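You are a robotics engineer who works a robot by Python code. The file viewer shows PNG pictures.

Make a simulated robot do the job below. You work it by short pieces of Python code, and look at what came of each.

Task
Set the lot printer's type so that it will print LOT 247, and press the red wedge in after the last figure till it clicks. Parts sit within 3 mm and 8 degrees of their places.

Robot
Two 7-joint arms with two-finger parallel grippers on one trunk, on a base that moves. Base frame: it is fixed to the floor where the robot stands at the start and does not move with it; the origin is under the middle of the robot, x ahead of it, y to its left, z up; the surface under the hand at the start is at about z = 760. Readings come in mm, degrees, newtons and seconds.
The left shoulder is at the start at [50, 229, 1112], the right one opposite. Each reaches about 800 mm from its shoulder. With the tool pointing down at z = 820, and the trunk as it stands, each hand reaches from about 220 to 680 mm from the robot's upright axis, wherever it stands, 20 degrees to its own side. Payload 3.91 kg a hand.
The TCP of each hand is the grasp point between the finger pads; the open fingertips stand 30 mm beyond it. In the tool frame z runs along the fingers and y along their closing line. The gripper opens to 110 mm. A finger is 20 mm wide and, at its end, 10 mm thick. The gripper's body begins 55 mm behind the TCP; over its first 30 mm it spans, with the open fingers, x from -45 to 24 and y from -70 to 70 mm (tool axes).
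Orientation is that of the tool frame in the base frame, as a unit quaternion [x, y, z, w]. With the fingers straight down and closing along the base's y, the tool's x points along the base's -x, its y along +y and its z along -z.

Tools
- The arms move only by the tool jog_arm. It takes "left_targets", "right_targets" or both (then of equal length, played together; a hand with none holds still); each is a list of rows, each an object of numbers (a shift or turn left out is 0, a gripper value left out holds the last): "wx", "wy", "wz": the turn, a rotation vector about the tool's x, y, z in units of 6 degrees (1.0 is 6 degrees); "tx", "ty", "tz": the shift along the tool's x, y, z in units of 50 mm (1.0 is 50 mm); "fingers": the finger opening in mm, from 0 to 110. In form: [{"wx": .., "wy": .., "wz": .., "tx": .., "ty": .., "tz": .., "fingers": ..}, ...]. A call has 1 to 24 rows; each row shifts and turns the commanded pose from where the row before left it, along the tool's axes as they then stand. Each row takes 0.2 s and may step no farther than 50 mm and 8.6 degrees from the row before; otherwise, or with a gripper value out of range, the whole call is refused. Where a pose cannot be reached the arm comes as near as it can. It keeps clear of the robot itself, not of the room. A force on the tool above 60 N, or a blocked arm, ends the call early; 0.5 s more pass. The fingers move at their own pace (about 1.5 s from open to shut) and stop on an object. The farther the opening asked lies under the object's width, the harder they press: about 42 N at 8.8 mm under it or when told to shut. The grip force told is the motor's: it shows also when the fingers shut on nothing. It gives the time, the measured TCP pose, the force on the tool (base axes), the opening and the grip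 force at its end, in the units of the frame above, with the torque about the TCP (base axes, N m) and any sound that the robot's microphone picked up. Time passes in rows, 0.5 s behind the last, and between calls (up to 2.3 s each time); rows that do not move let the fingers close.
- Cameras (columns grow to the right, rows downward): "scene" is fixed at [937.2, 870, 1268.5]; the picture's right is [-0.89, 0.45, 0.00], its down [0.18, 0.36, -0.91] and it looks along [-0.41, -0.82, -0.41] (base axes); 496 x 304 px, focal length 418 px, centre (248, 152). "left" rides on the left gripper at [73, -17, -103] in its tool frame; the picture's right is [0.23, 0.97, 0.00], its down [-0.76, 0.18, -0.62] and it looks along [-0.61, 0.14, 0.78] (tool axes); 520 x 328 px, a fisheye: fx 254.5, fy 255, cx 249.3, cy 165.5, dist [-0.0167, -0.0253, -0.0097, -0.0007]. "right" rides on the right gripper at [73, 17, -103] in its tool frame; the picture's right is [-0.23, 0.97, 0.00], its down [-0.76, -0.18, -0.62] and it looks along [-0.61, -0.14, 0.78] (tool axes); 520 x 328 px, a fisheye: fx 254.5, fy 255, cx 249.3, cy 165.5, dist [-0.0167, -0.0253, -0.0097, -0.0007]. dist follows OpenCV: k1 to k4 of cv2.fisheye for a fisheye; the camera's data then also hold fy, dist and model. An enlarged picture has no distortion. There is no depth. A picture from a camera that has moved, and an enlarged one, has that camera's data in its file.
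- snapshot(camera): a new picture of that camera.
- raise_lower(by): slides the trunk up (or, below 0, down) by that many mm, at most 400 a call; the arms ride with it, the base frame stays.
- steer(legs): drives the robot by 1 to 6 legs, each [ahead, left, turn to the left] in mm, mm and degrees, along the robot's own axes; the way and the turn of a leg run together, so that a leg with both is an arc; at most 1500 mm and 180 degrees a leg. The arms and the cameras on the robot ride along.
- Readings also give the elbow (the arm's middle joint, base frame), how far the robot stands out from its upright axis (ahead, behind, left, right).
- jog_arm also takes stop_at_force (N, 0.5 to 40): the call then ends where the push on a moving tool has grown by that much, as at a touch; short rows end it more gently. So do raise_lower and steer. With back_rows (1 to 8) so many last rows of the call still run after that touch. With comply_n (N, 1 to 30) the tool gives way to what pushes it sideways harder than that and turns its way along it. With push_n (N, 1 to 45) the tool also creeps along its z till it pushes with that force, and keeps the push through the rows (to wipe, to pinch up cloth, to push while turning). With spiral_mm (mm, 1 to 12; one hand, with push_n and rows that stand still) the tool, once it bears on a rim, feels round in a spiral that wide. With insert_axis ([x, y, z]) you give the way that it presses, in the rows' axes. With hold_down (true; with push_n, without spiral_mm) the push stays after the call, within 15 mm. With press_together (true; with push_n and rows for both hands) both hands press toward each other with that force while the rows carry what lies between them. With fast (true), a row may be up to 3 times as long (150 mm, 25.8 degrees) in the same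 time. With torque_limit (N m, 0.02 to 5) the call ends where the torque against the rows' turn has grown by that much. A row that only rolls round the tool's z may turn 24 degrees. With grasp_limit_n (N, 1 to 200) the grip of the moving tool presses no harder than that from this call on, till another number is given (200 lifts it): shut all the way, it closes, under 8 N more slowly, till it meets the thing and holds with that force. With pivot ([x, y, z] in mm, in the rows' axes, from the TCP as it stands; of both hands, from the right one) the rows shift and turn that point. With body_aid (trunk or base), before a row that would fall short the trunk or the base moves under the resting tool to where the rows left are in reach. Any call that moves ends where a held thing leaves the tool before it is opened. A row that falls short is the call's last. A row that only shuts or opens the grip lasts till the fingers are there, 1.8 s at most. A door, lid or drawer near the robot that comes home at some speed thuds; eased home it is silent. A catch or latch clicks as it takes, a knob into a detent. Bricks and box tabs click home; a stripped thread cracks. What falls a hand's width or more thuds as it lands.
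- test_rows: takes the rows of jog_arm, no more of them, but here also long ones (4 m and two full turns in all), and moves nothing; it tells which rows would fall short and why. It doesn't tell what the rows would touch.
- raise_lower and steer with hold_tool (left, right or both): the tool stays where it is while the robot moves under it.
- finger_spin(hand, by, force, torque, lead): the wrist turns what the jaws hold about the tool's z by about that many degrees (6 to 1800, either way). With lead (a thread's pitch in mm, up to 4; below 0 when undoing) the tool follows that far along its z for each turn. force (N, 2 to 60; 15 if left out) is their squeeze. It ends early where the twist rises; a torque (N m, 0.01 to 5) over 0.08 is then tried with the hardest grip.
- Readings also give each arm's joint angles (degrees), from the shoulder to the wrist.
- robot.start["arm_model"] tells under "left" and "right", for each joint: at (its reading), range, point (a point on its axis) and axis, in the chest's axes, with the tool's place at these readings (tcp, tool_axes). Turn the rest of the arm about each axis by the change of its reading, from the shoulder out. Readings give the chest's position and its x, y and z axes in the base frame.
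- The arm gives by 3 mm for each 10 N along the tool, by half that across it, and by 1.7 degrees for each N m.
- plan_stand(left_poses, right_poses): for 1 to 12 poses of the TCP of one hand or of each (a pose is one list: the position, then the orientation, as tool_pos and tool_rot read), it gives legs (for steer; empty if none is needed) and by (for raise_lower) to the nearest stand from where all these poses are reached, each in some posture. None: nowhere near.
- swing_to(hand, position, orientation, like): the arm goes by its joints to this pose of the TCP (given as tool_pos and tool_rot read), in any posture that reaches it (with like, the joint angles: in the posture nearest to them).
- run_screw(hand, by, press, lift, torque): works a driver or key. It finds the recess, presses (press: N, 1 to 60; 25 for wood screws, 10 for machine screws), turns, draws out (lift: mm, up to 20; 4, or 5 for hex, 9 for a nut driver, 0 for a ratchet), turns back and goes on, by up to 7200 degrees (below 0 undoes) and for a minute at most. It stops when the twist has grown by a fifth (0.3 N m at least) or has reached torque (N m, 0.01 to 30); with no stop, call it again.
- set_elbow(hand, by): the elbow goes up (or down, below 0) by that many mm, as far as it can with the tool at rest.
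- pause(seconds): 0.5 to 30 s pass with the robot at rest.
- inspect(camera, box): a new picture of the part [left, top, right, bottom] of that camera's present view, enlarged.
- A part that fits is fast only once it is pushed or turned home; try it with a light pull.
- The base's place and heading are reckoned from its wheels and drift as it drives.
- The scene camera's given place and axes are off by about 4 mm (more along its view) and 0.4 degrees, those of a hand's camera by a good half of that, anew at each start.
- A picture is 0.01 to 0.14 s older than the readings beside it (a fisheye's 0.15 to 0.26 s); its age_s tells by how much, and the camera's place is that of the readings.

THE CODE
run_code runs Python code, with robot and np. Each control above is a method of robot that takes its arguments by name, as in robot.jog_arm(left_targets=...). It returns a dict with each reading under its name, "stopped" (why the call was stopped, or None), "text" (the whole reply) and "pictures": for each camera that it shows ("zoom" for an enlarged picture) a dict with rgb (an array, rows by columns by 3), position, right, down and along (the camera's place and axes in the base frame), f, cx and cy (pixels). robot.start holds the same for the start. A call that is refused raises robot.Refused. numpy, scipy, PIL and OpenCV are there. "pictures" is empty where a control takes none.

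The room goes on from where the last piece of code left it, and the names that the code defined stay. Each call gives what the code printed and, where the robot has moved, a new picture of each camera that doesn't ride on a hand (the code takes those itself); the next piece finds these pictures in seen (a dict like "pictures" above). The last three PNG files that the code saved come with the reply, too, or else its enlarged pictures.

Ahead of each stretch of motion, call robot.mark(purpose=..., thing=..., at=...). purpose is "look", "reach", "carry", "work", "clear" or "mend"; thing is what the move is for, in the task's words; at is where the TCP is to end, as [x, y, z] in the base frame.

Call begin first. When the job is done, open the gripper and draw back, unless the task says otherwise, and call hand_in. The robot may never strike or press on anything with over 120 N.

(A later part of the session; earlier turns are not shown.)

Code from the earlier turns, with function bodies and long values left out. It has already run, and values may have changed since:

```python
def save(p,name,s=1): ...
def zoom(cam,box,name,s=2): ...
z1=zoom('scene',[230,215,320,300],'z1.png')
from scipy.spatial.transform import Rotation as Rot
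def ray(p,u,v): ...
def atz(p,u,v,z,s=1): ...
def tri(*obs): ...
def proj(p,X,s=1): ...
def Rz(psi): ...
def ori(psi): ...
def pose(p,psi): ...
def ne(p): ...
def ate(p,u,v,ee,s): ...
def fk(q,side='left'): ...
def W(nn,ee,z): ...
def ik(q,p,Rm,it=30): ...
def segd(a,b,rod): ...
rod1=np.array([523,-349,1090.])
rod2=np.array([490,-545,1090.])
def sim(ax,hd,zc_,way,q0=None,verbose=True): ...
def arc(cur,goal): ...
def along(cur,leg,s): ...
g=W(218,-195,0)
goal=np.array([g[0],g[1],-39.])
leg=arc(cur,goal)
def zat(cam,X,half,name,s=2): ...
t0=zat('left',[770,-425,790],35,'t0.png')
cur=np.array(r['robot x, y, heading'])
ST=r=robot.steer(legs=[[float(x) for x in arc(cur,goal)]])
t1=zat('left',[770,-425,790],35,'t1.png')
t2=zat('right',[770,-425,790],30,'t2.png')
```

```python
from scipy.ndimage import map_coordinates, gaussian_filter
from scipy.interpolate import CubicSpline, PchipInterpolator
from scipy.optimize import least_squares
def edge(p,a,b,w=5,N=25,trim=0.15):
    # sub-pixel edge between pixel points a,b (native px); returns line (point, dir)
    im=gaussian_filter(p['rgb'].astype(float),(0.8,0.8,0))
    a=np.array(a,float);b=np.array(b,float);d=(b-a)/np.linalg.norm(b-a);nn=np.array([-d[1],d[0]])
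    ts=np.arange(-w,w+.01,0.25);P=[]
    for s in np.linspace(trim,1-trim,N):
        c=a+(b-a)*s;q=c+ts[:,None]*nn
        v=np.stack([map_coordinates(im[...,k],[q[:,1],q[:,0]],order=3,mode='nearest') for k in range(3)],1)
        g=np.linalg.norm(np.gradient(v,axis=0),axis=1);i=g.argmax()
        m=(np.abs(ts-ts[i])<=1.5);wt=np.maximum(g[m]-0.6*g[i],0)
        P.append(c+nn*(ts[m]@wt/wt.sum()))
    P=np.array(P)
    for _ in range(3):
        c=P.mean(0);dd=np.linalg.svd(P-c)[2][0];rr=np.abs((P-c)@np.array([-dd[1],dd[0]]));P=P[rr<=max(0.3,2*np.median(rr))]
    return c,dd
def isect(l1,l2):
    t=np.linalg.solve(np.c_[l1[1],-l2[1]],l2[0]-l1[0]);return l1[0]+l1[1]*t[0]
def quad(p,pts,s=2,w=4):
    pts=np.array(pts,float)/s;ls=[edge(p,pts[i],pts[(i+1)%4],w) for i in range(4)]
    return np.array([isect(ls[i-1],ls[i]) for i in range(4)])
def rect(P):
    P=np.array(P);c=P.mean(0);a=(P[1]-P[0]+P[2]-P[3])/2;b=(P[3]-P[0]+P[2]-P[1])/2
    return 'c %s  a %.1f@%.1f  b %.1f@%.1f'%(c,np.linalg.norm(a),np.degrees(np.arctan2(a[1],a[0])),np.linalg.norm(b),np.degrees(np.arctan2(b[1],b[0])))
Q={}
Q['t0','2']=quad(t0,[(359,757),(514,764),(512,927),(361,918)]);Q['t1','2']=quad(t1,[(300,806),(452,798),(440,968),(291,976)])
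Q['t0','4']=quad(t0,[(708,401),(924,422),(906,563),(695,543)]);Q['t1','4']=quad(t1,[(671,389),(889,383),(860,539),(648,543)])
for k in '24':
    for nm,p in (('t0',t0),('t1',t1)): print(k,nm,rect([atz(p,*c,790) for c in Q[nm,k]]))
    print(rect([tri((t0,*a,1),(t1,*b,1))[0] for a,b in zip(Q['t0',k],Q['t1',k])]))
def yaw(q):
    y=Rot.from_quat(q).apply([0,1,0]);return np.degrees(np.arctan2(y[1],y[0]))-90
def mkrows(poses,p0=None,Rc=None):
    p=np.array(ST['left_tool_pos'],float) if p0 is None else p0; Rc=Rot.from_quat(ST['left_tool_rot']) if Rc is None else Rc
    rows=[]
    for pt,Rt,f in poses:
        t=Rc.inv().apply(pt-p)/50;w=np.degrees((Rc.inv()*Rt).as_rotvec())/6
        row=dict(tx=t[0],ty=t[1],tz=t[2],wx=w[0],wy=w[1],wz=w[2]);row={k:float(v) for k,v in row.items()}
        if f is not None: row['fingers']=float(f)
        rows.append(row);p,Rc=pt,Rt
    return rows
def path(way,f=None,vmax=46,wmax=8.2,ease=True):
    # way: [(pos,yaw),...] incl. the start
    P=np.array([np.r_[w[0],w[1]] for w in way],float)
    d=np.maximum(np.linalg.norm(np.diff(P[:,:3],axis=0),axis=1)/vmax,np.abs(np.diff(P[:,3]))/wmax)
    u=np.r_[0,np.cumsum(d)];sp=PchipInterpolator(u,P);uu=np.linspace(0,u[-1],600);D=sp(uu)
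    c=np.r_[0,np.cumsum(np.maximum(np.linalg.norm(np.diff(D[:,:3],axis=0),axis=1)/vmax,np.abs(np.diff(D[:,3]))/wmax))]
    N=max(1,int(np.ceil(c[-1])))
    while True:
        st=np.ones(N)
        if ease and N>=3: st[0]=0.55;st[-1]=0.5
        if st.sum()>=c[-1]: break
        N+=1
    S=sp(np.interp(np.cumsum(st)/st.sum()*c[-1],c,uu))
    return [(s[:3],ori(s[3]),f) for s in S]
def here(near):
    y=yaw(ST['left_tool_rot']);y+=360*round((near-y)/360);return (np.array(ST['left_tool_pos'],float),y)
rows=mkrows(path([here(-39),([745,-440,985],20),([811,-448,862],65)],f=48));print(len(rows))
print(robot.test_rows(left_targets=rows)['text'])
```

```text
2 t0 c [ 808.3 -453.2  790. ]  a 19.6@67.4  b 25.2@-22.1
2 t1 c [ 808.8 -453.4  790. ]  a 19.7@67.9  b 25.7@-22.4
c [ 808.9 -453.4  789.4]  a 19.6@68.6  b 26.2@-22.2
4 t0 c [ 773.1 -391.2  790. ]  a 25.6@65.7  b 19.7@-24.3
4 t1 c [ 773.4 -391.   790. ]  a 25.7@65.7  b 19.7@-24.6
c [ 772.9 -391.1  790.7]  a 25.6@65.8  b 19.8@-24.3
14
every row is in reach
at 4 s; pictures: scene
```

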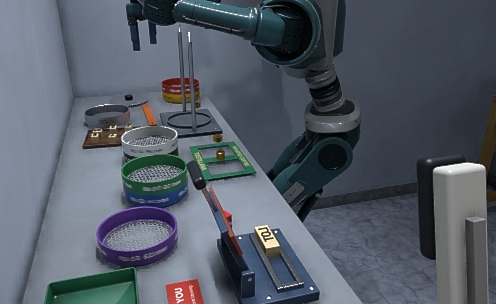

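```python
def brief(r):
    print('t',r['time_s'],'stop',r['stopped'],'pos',r['left_tool_pos'],'yaw %.1f'%yaw(r['left_tool_rot']),'tilt',np.round(np.degrees(Rot.from_quat(r['left_tool_rot']).apply([0,0,1])[:2]),2).tolist(),'F',r['left_contact_force'],'T',r['left_torque'],'w',r['left_gripper_width'],r['left_grip_force'],'\n q',r['left_joint angles'],'elbow',r['left_elbow'],'chest',r['chest position'])
    for l in r['text'].split('\n'):
        if not l.startswith(('time_s','left_','right_','trunk travel','robot x','stands out','chest')): print('  >>',l)
def go(poses,**k):
    global ST
    rows=mkrows(poses);ST=robot.jog_arm(left_targets=rows,**k);print(len(rows),'rows, aim',poses[-1][0]);brief(ST);return ST
robot.mark(purpose='reach',thing='type figure 2',at=[809,-453,808])
go(path([here(-39),([745,-448,985],20),([808.8,-453.4,850],67.7)],f=46))
a1=zat('left',[808.8,-453.4,795],75,'a1.png')
s1=zat('scene',[790,-440,810],30,'s1.png')
```

```text
14 rows, aim [ 808.8 -453.4  850. ]
t 6.9 stop None pos [807.7, -453.7, 849.2] yaw 68.0 tilt [-0.16, 0.03] F [-0.3, -0.2, 0.3] T [0.0, -0.03, 0.04] w 45.5 0.2 
 q [83.8, 18.9, -92.8, 40.1, -89.9, 82.4, -51.9] elbow [641.2, -203.0, 1081.0] chest [178.2, -227.9, 1111.5]
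  >> left joints allow a turn about the tool's z of: [120.0, -220.0]
at 7 s; pictures: scene, a1.png, s1.png
```

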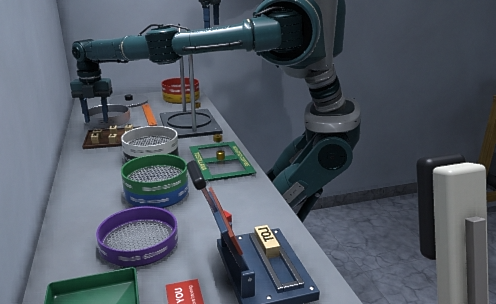

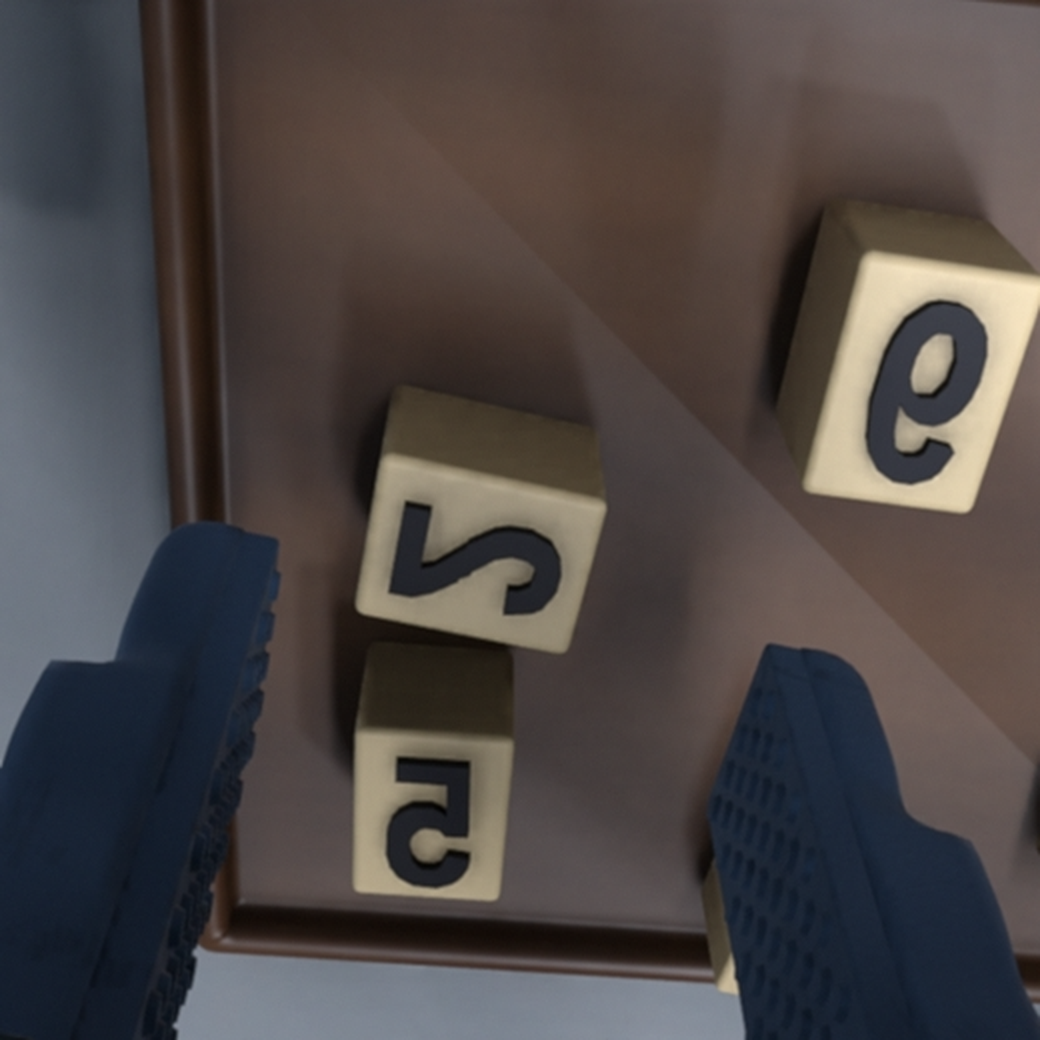

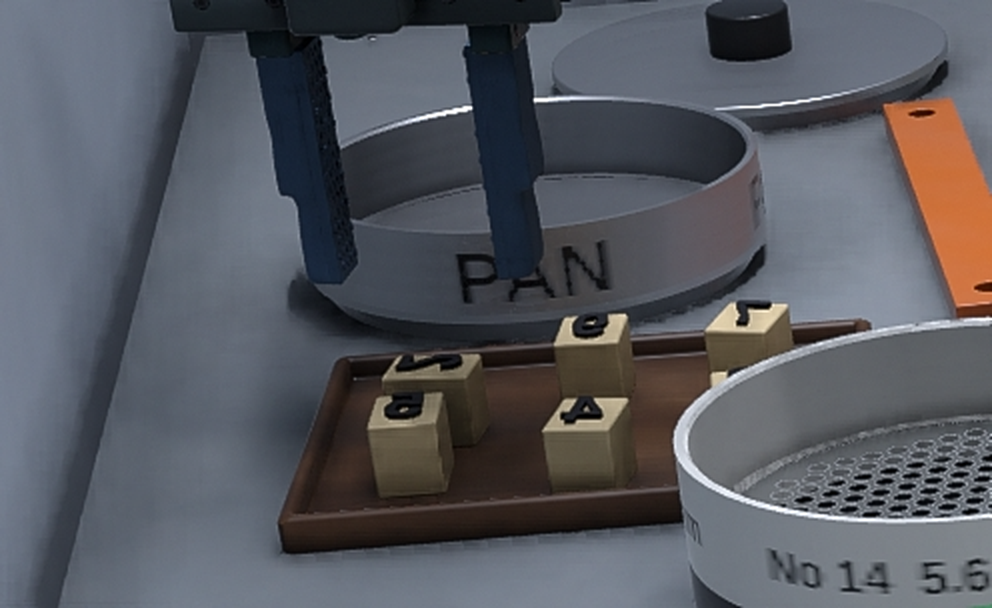

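```python
def totool(p,X): return Rot.from_quat(p['tq']).inv().apply(np.array(X)-p['tp'])
def attool(p,u,v,axis,val,s=2):
    o,d=ray(p,u/s,v/s);R=Rot.from_quat(p['tq']).inv();o=R.apply(o-p['tp']);d=R.apply(d);return o+d*(val-o[axis])/d[axis]
for p in (t0,t1,a1):
    R=Rot.from_quat(p['tq']).inv();print(totool(p,p['position']),np.round(R.apply(p['right']),4).tolist(),np.round(R.apply(p['along']),4).tolist())
Q['a1','2']=quad(a1,[(380,451),(607,503),(566,656),(355,610)])
Q['a1','5']=quad(a1,[(356,727),(514,737),(499,901),(353,891)])
Q['t0','5']=quad(t0,[(615,792),(815,783),(827,906),(630,918)]);Q['t1','5']=quad(t1,[(551,816),(753,782),(755,912),(559,946)])
for z in (788,790,792):
    for k in '25':
        print(z,k,'a1',rect([atz(a1,*c,z) for c in Q['a1',k]]),'| t1',rect([atz(t1,*c,z) for c in Q['t1',k]]))
print('tips',attool(a1,278,538,2,30),attool(a1,768,644,2,30),attool(a1,708,802,2,30))
print('block bottom',atz(a1,397,385,764,2),atz(a1,380,451,790,2),atz(a1,397,385,766,2))
a1b=zat('left',[712,-453,790],45,'a1b.png')
```

```text
[  72.1  -17.7 -102.9] [0.2299, 0.9732, -0.0003] [-0.6066, 0.1435, 0.7819]
[  71.5  -16.8 -102.8] [0.2296, 0.9733, -0.0003] [-0.6055, 0.143, 0.7829]
[  70.9  -17.1 -102.1] [0.2262, 0.974, -0.0004] [-0.6054, 0.1408, 0.7834]
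788 2 a1 c [ 813.9 -453.1  788. ]  a 25.6@158.3  b 19.7@68.3 | t1 c [ 810.1 -453.5  788. ]  a 19.8@67.9  b 25.8@-22.4
788 5 a1 c [ 826.3 -418.9  788. ]  a 19.5@166.5  b 25.4@76.3 | t1 c [ 822.8 -419.   788. ]  a 25.7@75.7  b 19.9@-14.1
790 2 a1 c [ 813.7 -454.   790. ]  a 25.3@158.3  b 19.4@68.3 | t1 c [ 808.8 -453.4  790. ]  a 19.7@67.9  b 25.7@-22.4
790 5 a1 c [ 825.9 -420.2  790. ]  a 19.3@166.5  b 25.1@76.3 | t1 c [ 821.5 -419.   790. ]  a 25.6@75.7  b 19.7@-14.1
792 2 a1 c [ 813.5 -454.9  792. ]  a 25.0@158.3  b 19.2@68.3 | t1 c [ 807.5 -453.2  792. ]  a 19.6@67.9  b 25.6@-22.4
792 5 a1 c [ 825.6 -421.5  792. ]  a 19.0@166.5  b 24.8@76.3 | t1 c [ 820.1 -419.1  792. ]  a 25.5@75.7  b 19.6@-14.1
tips [  8.9 -26.1  30. ] [ 8.8 21.2 30. ] [-9.9 20.9 30. ]
block bottom [ 822.1 -466.   764. ] [ 821.9 -467.7  790. ] [ 821.8 -466.6  766. ]
at 7 s; pictures: a1b.png
```

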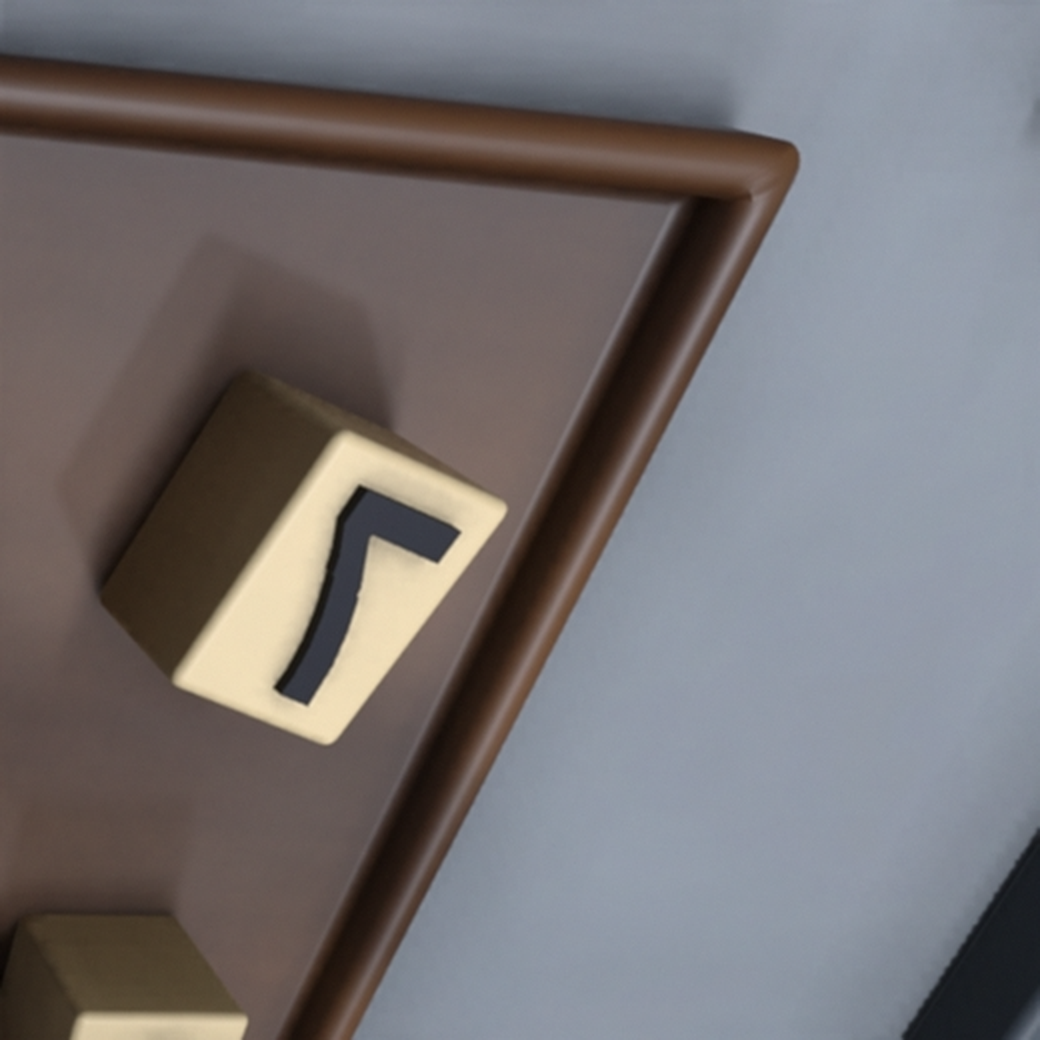

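```python
pr=robot.snapshot(camera='right')['pictures']['right']
print(t2['position'].tolist(),pr['position'].tolist(),t2['right'].tolist(),pr['right'].tolist(),t2['along'].tolist(),pr['along'].tolist(),ST['right_tool_pos'],r['right_tool_pos'],ST['left_tool_rot'])
Q['a1b','7']=quad(a1b,[(340,427),(509,503),(330,748),(171,683)])
print(rect([atz(a1b,*c,789) for c in Q['a1b','7']]))
t,Rm,_,_=fk(ST['left_joint angles']);CA=np.array(ST['chest axes']).T;print(ST['chest position']+CA@t)
```

```text
[273.7, -608.5, 1186.2] [273.7, -609.0, 1186.1] [0.7885, 0.6151, -0.0012] [0.7886, 0.615, -0.0012] [0.3832, -0.4928, -0.7812] [0.3831, -0.4929, -0.7812] [321.5, -667.7, 1083.6] [321.4, -667.2, 1083.7] [-0.559, 0.829, 0.001, -0.001]
c [ 718.5 -454.7  789. ]  a 19.4@150.5  b 25.2@60.6
[ 807.8 -454.5  848.6]
at 7 s; pictures: none, as the robot has not moved
```

```python
G=np.array([811.2,-453.6,808.5])
ps=path([here(68),(G,68.3)],f=46,vmax=22)
go(ps+[(G,ori(68.3),46),(G,ori(68.3),19)])
g1=zat('left',G+[0,0,-22],60,'g1.png')
s1=zat('scene',[800,-445,795],22,'s1.png')
```

```text
4 rows, aim [ 811.2 -453.6  808.5]
t 8.4 stop None pos [812.4, -450.8, 809.4] yaw 68.4 tilt [-0.19, -0.13] F [-0.5, 0.6, -0.4] T [-0.01, 0.0, 0.03] w 24.9 26.9 
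 q [79.9, 16.1, -93.1, 33.5, -90.3, 78.6, -55.0] elbow [635.5, -217.8, 1057.6] chest [178.2, -227.9, 1111.5]
  >> left joints allow a turn about the tool's z of: [110.0, -220.0]
at 8 s; pictures: scene, g1.png, s1.png
```

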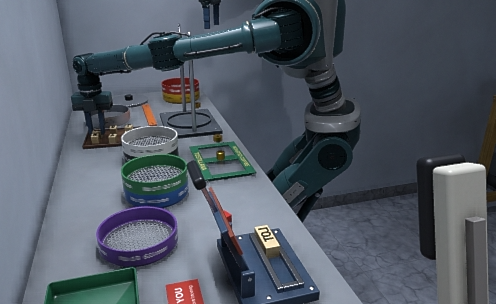

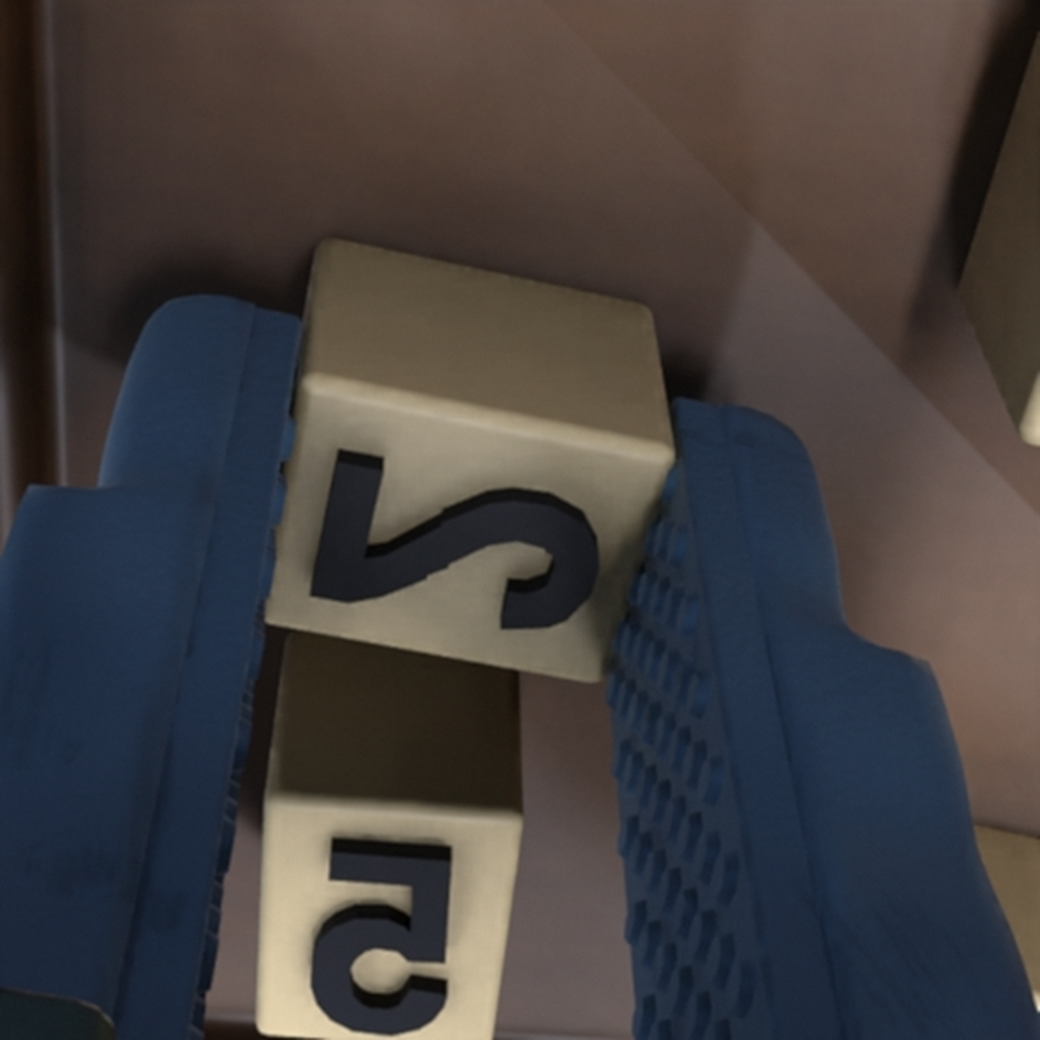

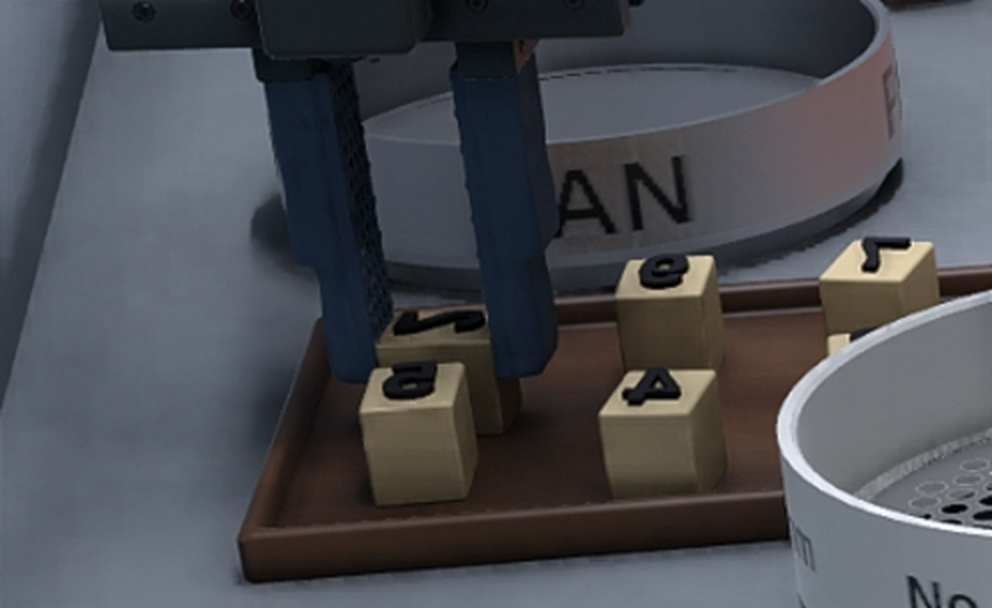

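```python
Q['g1','2']=quad(g1,[(300,372),(676,449),(606,684),(264,621)],w=5)
for z in (17,19,21,23):
    print(z,rect([attool(g1,*c,2,z,1) for c in Q['g1','2']]))
print('cam in tool',totool(g1,g1['position']))
print('tips',attool(g1,300,317,2,30),attool(g1,675,397,2,30))
for z in (42,44,46,48): print('bottom',z,attool(g1,317,237,2,z),attool(g1,651,305,2,z))
print('top',attool(g1,300,372,2,21),attool(g1,676,449,2,21))
print('5 now',atz(g1,263,790,789,2),atz(g1,524,812,789,2),'before',[atz(a1,*c,789) for c in Q['a1','5'][:2]])
print('2 now',rect([atz(g1,*c,789) for c in Q['g1','2']]))
```

```text
17 c [ 6.1 -4.4 17. ]  a 24.4@89.5  b 19.4@177.2
19 c [ 5.  -4.1 19. ]  a 24.8@89.5  b 19.7@177.2
21 c [ 3.8 -3.9 21. ]  a 25.3@89.5  b 20.0@177.2
23 c [ 2.6 -3.7 23. ]  a 25.7@89.5  b 20.3@177.2
cam in tool [  75.9  -18.6 -102.5]
tips [ 13.1 -17.7  30. ] [13.1  9.3 30. ]
bottom 42 [ 13.9 -17.4  42. ] [14.3  7.9 42. ]
bottom 44 [ 13.  -17.4  44. ] [13.4  8.3 44. ]
bottom 46 [ 12.1 -17.4  46. ] [12.6  8.6 46. ]
bottom 48 [ 11.3 -17.4  48. ] [11.7  9.  48. ]
top [ 13.5 -17.1  21. ] [13.7  8.5 21. ]
5 now [ 833.  -436.7  789. ] [ 813.7 -431.6  789. ] before [array([ 832.6, -434.1,  789. ]), array([ 813.6, -429.6,  789. ])]
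2 now c [ 814.5 -456.2  789. ]  a 25.1@158.8  b 19.9@71.2
at 8 s; pictures: none, as the robot has not moved
```

```python
CMD=[np.array([812.3,-453.2,809.3]),ori(68.25)]
def here(near):
    y=yaw(CMD[1].as_quat());y+=360*round((near-y)/360);return (CMD[0].copy(),y)
def rowsof(poses): return mkrows(poses,CMD[0],CMD[1])
LOG=[]
def go(poses,**k):
    global ST
    rows=rowsof(poses);ST=robot.jog_arm(left_targets=rows,**k);CMD[0],CMD[1]=np.array(poses[-1][0],float),poses[-1][1]
    d=np.array(ST['left_tool_pos'])-CMD[0];LOG.append((CMD[0].copy(),d))
    print(len(rows),'rows, aim',CMD[0],'ne',ne(CMD[0]),'read-aim (ne)',ne(d));brief(ST);return ST
cr=np.array([0.228,0.9737,0]);cr/=np.linalg.norm(cr);ca=np.array([-0.606,0.142,0.7827]);ca-=cr*(ca@cr);ca/=np.linalg.norm(ca);cd=np.cross(ca,cr)
MNT=np.zeros(6)
def fix(p,m=None):
    m=MNT if m is None else m
    R=Rot.from_quat(p['tq']);Rm=R*Rot.from_rotvec(np.radians(m[3:]));q=dict(p)
    q['position']=p['tp']+R.apply(np.array([73,-17,-103.])+m[:3]);q['right']=Rm.apply(cr);q['down']=Rm.apply(cd);q['along']=Rm.apply(ca);return q
def zl(X,half,name):
    z=zat('left',X,half,name);z['rp']=z['tp'];z['rq']=z['tq'];z['tp']=CMD[0].copy();z['tq']=CMD[1].as_quat();return fix(z)
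g1f=fix(g1)
for z in (19,21,23): print(z,rect([attool(g1f,*c,2,z,1) for c in Q['g1','2']]))
def carry(y0,end,y1):
    p0=CMD[0].copy();lift=p0+[0,0,30]
    a=ne(p0)
    pts=[lift,W(a[0]-25,a[1]+55,915),W(690,60,945),W(585,320,925),end]
    d=np.r_[0,np.cumsum(np.linalg.norm(np.diff(pts,axis=0),axis=1))]
    return [(lift,CMD[1],None)]+path([(p,y0+(y1-y0)*s/d[-1]) for p,s in zip(pts,d)],vmax=48,wmax=8.55)
ps=carry(68.25,W(549,455,875),256)
print(len(ps));print(np.array([ne(p[0]) for p in ps]))
print(robot.test_rows(left_targets=rowsof(ps))['text'])
```

```text
19 c [ 2.3 -2.1 19. ]  a 24.9@89.4  b 19.7@177.1
21 c [ 1.2 -1.9 21. ]  a 25.3@89.4  b 20.0@177.1
23 c [-0.  -1.6 23. ]  a 25.7@89.4  b 20.4@177.1
24
[[ 877.6 -308.3  839.3]
 [ 872.7 -297.1  860.7]
 [ 862.7 -275.1  897.5]
 [ 851.  -250.   915.9]
 [ 836.7 -221.2  922.5]
 [ 820.  -189.4  928.2]
 [ 801.4 -155.1  933. ]
 [ 781.7 -118.9  936.9]
 [ 761.3  -81.4  940.1]
 [ 741.   -43.3  942.4]
 [ 721.2   -5.1  944. ]
 [ 702.7   32.6  944.8]
 [ 685.8   69.2  945. ]
 [ 669.4  105.7  944.2]
 [ 653.1  142.6  942.6]
 [ 637.   179.7  940.2]
 [ 621.7  216.8  937. ]
 [ 607.3  254.   933.2]
 [ 594.2  291.1  928.8]
 [ 582.6  327.9  923.8]
 [ 572.   364.5  914.3]
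 [ 562.1  400.8  900.2]
 [ 553.1  436.9  883.6]
 [ 549.   455.   875. ]]
every row is in reach
at 8 s; pictures: scene
```

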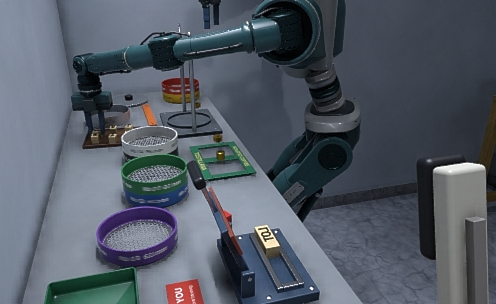

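```python
robot.mark(purpose='carry',thing='type figure 2',at=[float(x) for x in W(552,446,823)])
go(ps)
p1=zl(W(552,470,795),85,'p1.png')
s1=zat('scene',W(560,450,830),48,'s1.png')
```

```text
24 rows, aim [618.4 354.9 875. ] ne [549. 455. 875.] read-aim (ne) [ 0.9  1.2 -4. ]
t 13.7 stop None pos [619.5, 356.0, 871.0] yaw -104.1 tilt [0.25, 0.05] F [0.8, -0.4, -0.2] T [0.01, -0.06, 0.0] w 24.9 26.8 
 q [101.2, 135.9, -96.7, 74.7, -98.0, 88.8, 54.2] elbow [348.7, 227.7, 1068.8] chest [177.9, -227.0, 1111.6]
  >> left joints allow a turn about the tool's z of: [220.0, -120.0]
at 14 s; pictures: scene, p1.png, s1.png
```

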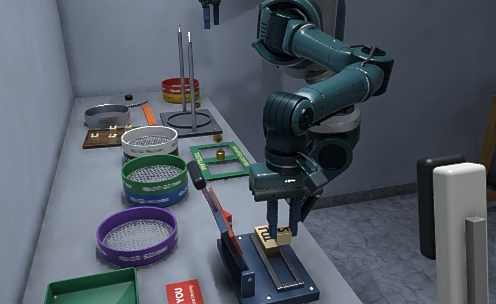

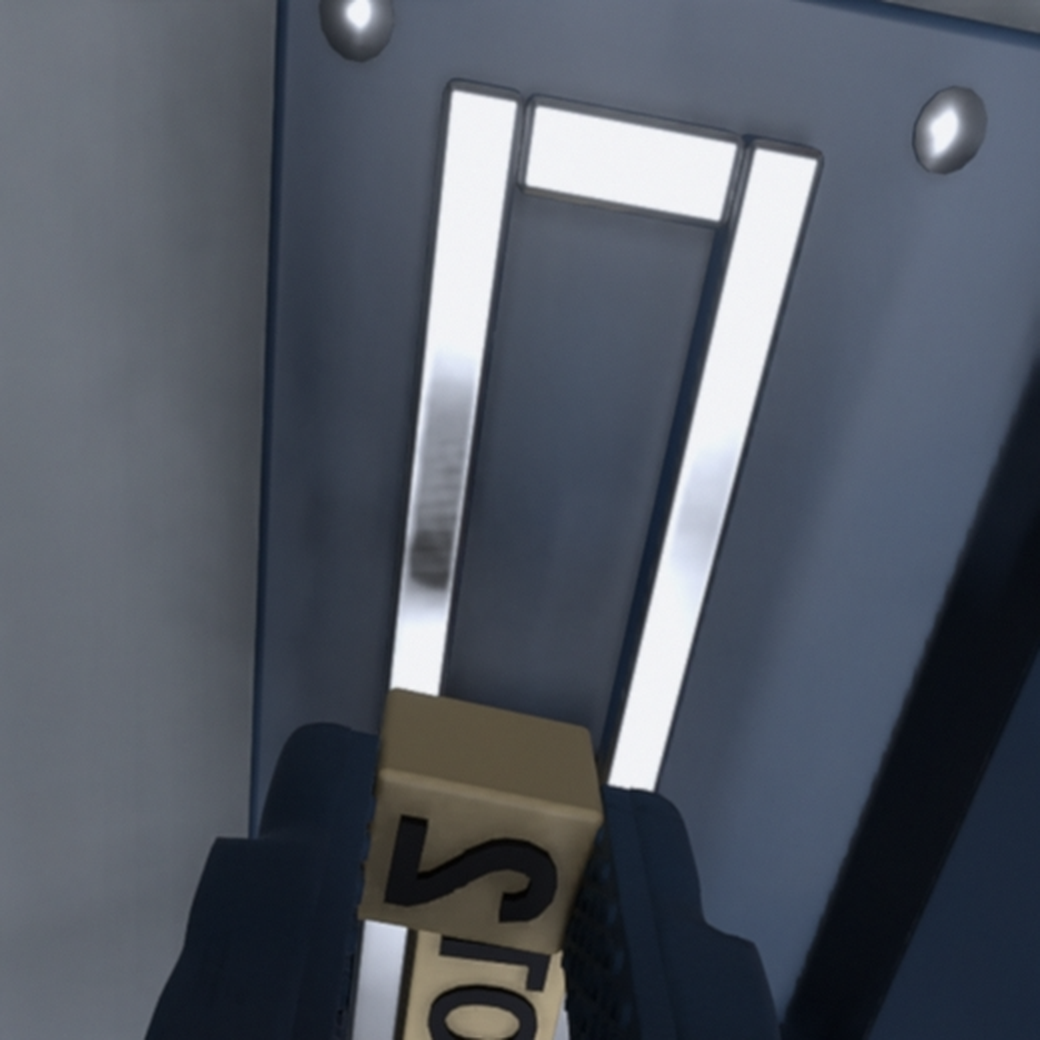

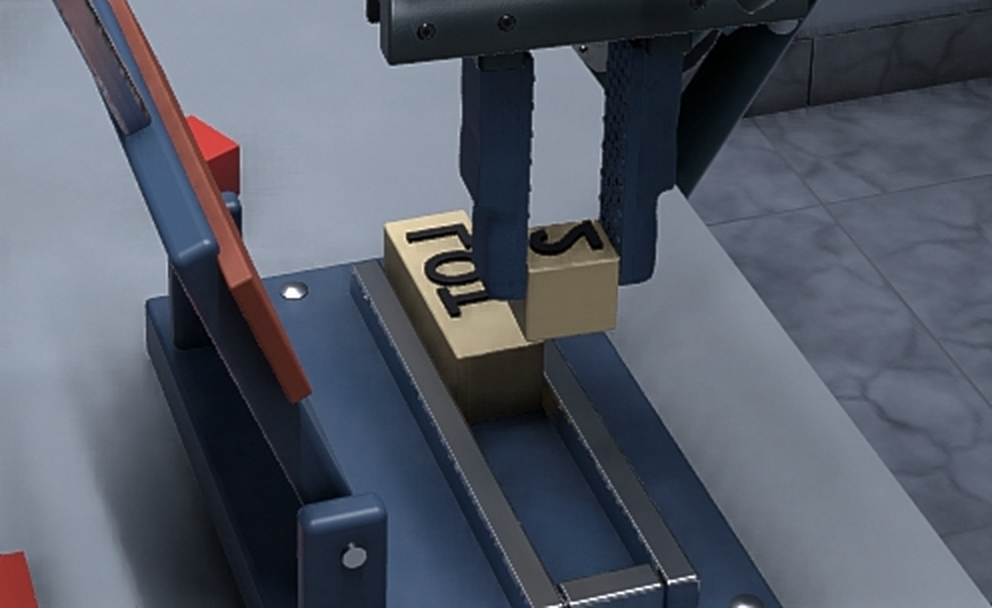

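```python
def fkpos(r=None):
    r=r or ST;t,Rm,_,_=fk(r['left_joint angles']);CA=np.array(r['chest axes']).T;return r['chest position']+CA@t
print('fk',fkpos(),'start fk',fkpos(robot.start))
pp=robot.snapshot(camera='left')['pictures']['left'];print('cam read',pp['position'],'cam cmd',p1['position'])
s2=zat('scene',W(553,440,790),25,'s2.png')
s3=zat('scene',W(553,500,785),25,'s3.png')
p1b=zl(W(552,510,788),45,'p1b.png')
```

```text
fk [619.  355.9 870.7] start fk [ 496.9  105.6 1064.9]
cam read [621.  429.5 975. ] cam cmd [619.6 429.9 978. ]
at 14 s; pictures: s2.png, s3.png, p1b.png
```

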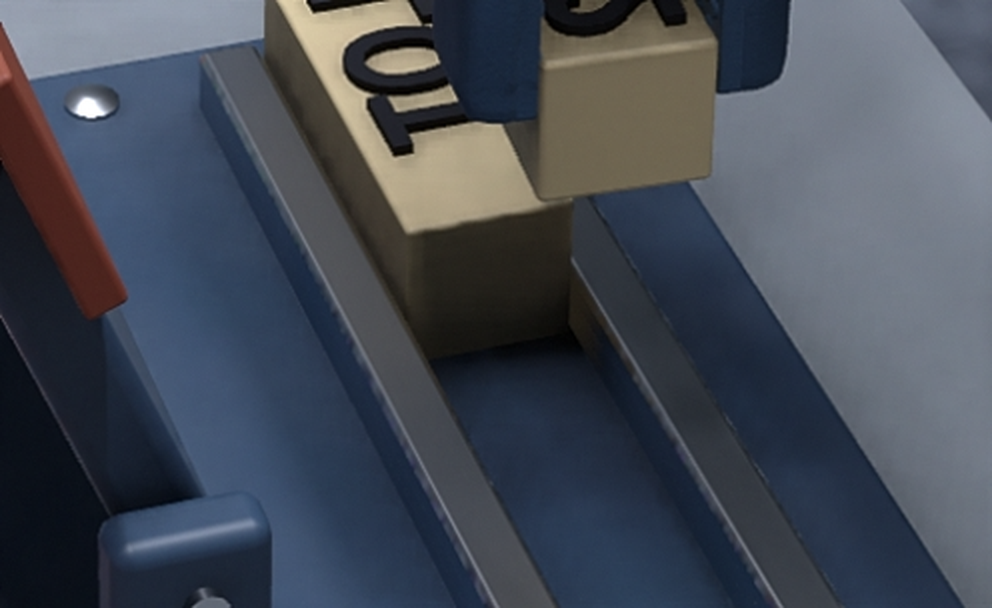

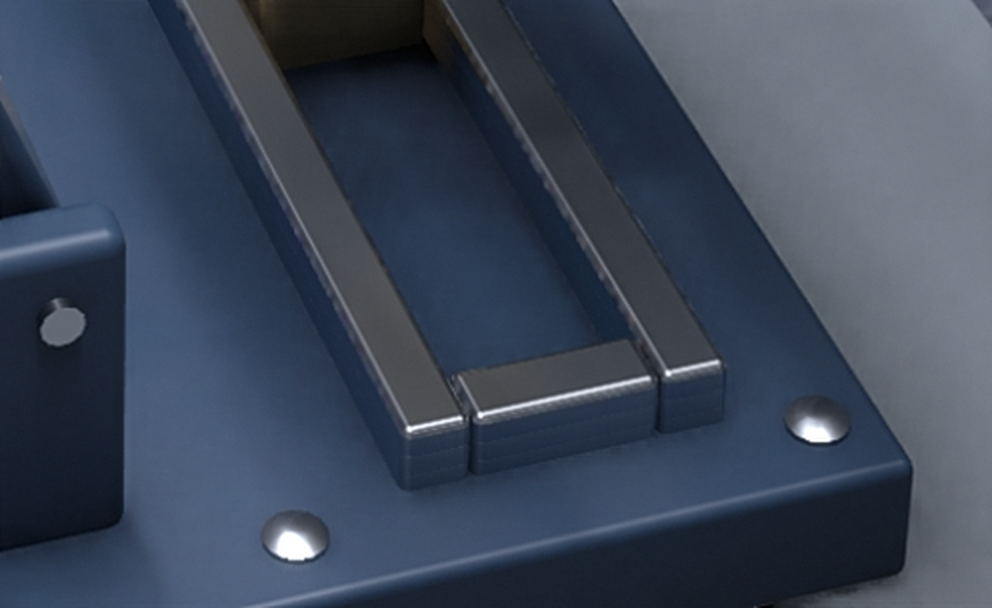

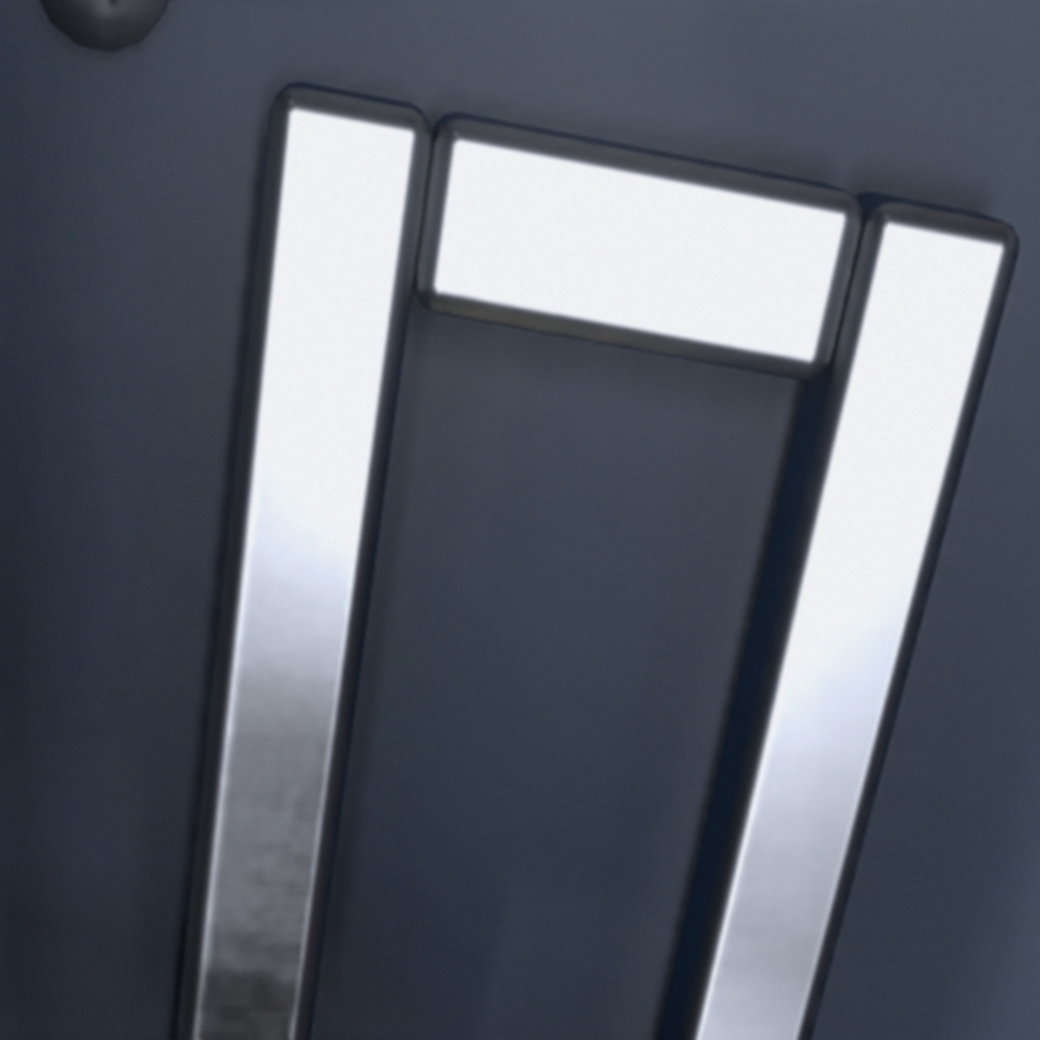

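```python
def best():
    pp=robot.snapshot(camera='left')['pictures']['left']
    Rc=np.c_[pp['right'],pp['down'],pp['along']]@np.c_[cr,cd,ca].T
    t,Rm,_,_=fk(ST['left_joint angles']);CA=np.array(ST['chest axes']).T
    Rs=Rot.concatenate([Rot.from_matrix(Rc),Rot.from_quat(ST['left_tool_rot']),Rot.from_matrix(CA@Rm)]);Rb=Rs.mean()
    P=np.array([pp['position']-Rb.apply([73,-17,-103]),ST['left_tool_pos'],fkpos()])
    return P.mean(0),Rb,P,Rs
pb,Rb,P,Rs=best();print(pb,P,[np.round(np.degrees((x*CMD[1].inv()).as_rotvec()),2).tolist() for x in Rs])
CMD[0],CMD[1]=pb,Rb
for p in (p1,p1b): p['tp']=pb.copy();p['tq']=Rb.as_quat()
p1=fix(p1);p1b=fix(p1b)
np.set_printoptions(precision=2,suppress=True)
def height(p,top,bot,zb):
    B=atz(p,*bot,zb,2);o,d=ray(p,top[0]/2,top[1]/2);t=(B-o)[:2]@d[:2]/(d[:2]@d[:2]);return (o+t*d)[2]-zb
print('base',height(s3,(912,462),(905,571),760),'rail',height(s3,(408,430),(408,491),780),'LOT',height(z1,(530,222),(528,295),780),'blk',height(s2,(716,44),(711,178),825))
for zr in (788,790):
  print('--- rail z',zr)
  print('scene: bar in',ne(atz(s3,453,373,zr,2)),ne(atz(s3,632,338,zr,2)),'bar out',ne(atz(s3,474,421,zr,2)),ne(atz(s3,658,382,zr,2)),'rail outer',ne(atz(s3,405,434,zr,2)),ne(atz(s3,727,366,zr,2)))
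  print('scene: LOT end top',ne(atz(z1,433,240,zr+14,2)),ne(atz(z1,530,222,zr+14,2)),'bottom',ne(atz(s3,424,42,zr-10,2)),ne(atz(s3,290,68,zr-10,2)))
  print('hand: bar',[ne(atz(p1b,*c,zr)) for c in quad(p1b,[(455,138),(846,212),(812,363),(433,290)])])
  lines=[edge(p1,np.array(a)/2,np.array(b)/2,w=3,trim=0.03) for a,b in [((452,90),(391,685)),((518,100),(439,692)),((755,150),(608,785)),((818,159),(655,790))]]
  for l in lines: print([ne(atz(p1,*(l[0]+l[1]*(v-l[0][1])/l[1][1]),zr)) for v in (60,350)])
Q['p1','2']=quad(p1,[(378,767),(603,812),(562,955),(359,918)],w=3)
for z in (21,23): 
    X=[attool(p1,*c,2,z,1) for c in Q['p1','2']];print(z,rect(X),np.array(X)[:,:2].tolist())
```

```text
[619.5 355.5 871.2] [[620.  354.6 872. ]
 [619.5 356.  871. ]
 [619.  355.9 870.7]] [[-0.03, -0.26, -0.21], [0.05, -0.25, -0.13], [0.03, -0.18, -0.16]]
base 19.12556355248728 rail 10.468983587508546 LOT 22.853328562563775 blk 23.029713233918528
--- rail z 788
scene: bar in [565.06 514.35 788.  ] [539.06 514.98 788.  ] bar out [565.7  523.84 788.  ] [539.07 524.03 788.  ] rail outer [575.44 523.48 788.  ] [528.83 523.85 788.  ]
scene: LOT end top [565.7  435.44 802.  ] [539.63 435.57 802.  ] bottom [538.89 435.02 778.  ] [560.41 434.96 778.  ]
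hand: bar [array([545.01, 526.11, 788.  ]), array([569.87, 526.14, 788.  ]), array([569.86, 518.29, 788.  ]), array([545.04, 518.24, 788.  ])]
[array([534.76, 523.08, 788.  ]), array([535.04, 448.56, 788.  ])]
[array([542.6, 524.3, 788. ]), array([542.7 , 449.73, 788.  ])]
[array([572.24, 528.89, 788.  ]), array([572.38, 454.28, 788.  ])]
[array([580.16, 530.11, 788.  ]), array([580.12, 455.46, 788.  ])]
--- rail z 790
scene: bar in [565.94 516.44 790.  ] [540.04 517.07 790.  ] bar out [566.57 525.89 790.  ] [540.05 526.08 790.  ] rail outer [576.28 525.53 790.  ] [529.86 525.9  790.  ]
scene: LOT end top [566.6  437.94 804.  ] [540.65 438.07 804.  ] bottom [539.86 437.39 780.  ] [561.29 437.33 780.  ]
hand: bar [array([544.94, 526.15, 790.  ]), array([569.53, 526.18, 790.  ]), array([569.52, 518.42, 790.  ]), array([544.96, 518.37, 790.  ])]
[array([534.8 , 523.15, 790.  ]), array([535.08, 449.43, 790.  ])]
[array([542.55, 524.35, 790.  ]), array([542.65, 450.59, 790.  ])]
[array([571.88, 528.9 , 790.  ]), array([572.02, 455.09, 790.  ])]
[array([579.71, 530.11, 790.  ]), array([579.67, 456.26, 790.  ])]
21 c [ 1.22 -2.11 21.  ]  a 24.6@89.7  b 20.0@178.8 [[11.121319170423234, -14.759876366702596], [11.270610697777052, 10.112440245040563], [-8.724109347040937, 10.259518052188092], [-8.802840875513212, -14.04772708233929]]
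23 c [ 0.06 -1.87 23.  ]  a 25.0@89.7  b 20.3@178.8 [[10.123275931236506, -14.723745340359091], [10.274975386450869, 10.549737668347667], [-10.04224014296095, 10.699187698191125], [-10.122241534795691, -14.00010977721573]]
at 14 s; pictures: none, as the robot has not moved
```

```python
go(path([here(256),(W(559.3,450.5,839),260.4)],vmax=18))
p2=zl(W(557,472,792),85,'p2.png')
s1=zat('scene',W(556,447,805),26,'s1.png')
s4=zat('scene',W(600,447,870),50,'s4.png')
```

```text
2 rows, aim [627.81 348.73 839.  ] ne [559.29 450.49 839.  ] read-aim (ne) [0.91 1.14 0.7 ]
t 14.5 stop None pos [628.9, 349.7, 839.7] yaw -99.7 tilt [-0.18, -0.15] F [0.8, 0.1, 0.4] T [0.0, 0.02, 0.0] w 24.9 27.4 
 q [103.9, 134.3, -102.4, 73.3, -98.5, 85.3, 59.6] elbow [358.4, 223.2, 1059.5] chest [177.9, -227.0, 1111.6]
  >> left joints allow a turn about the tool's z of: [230.0, -110.0]
at 14 s; pictures: scene, p2.png, s1.png, s4.png
```

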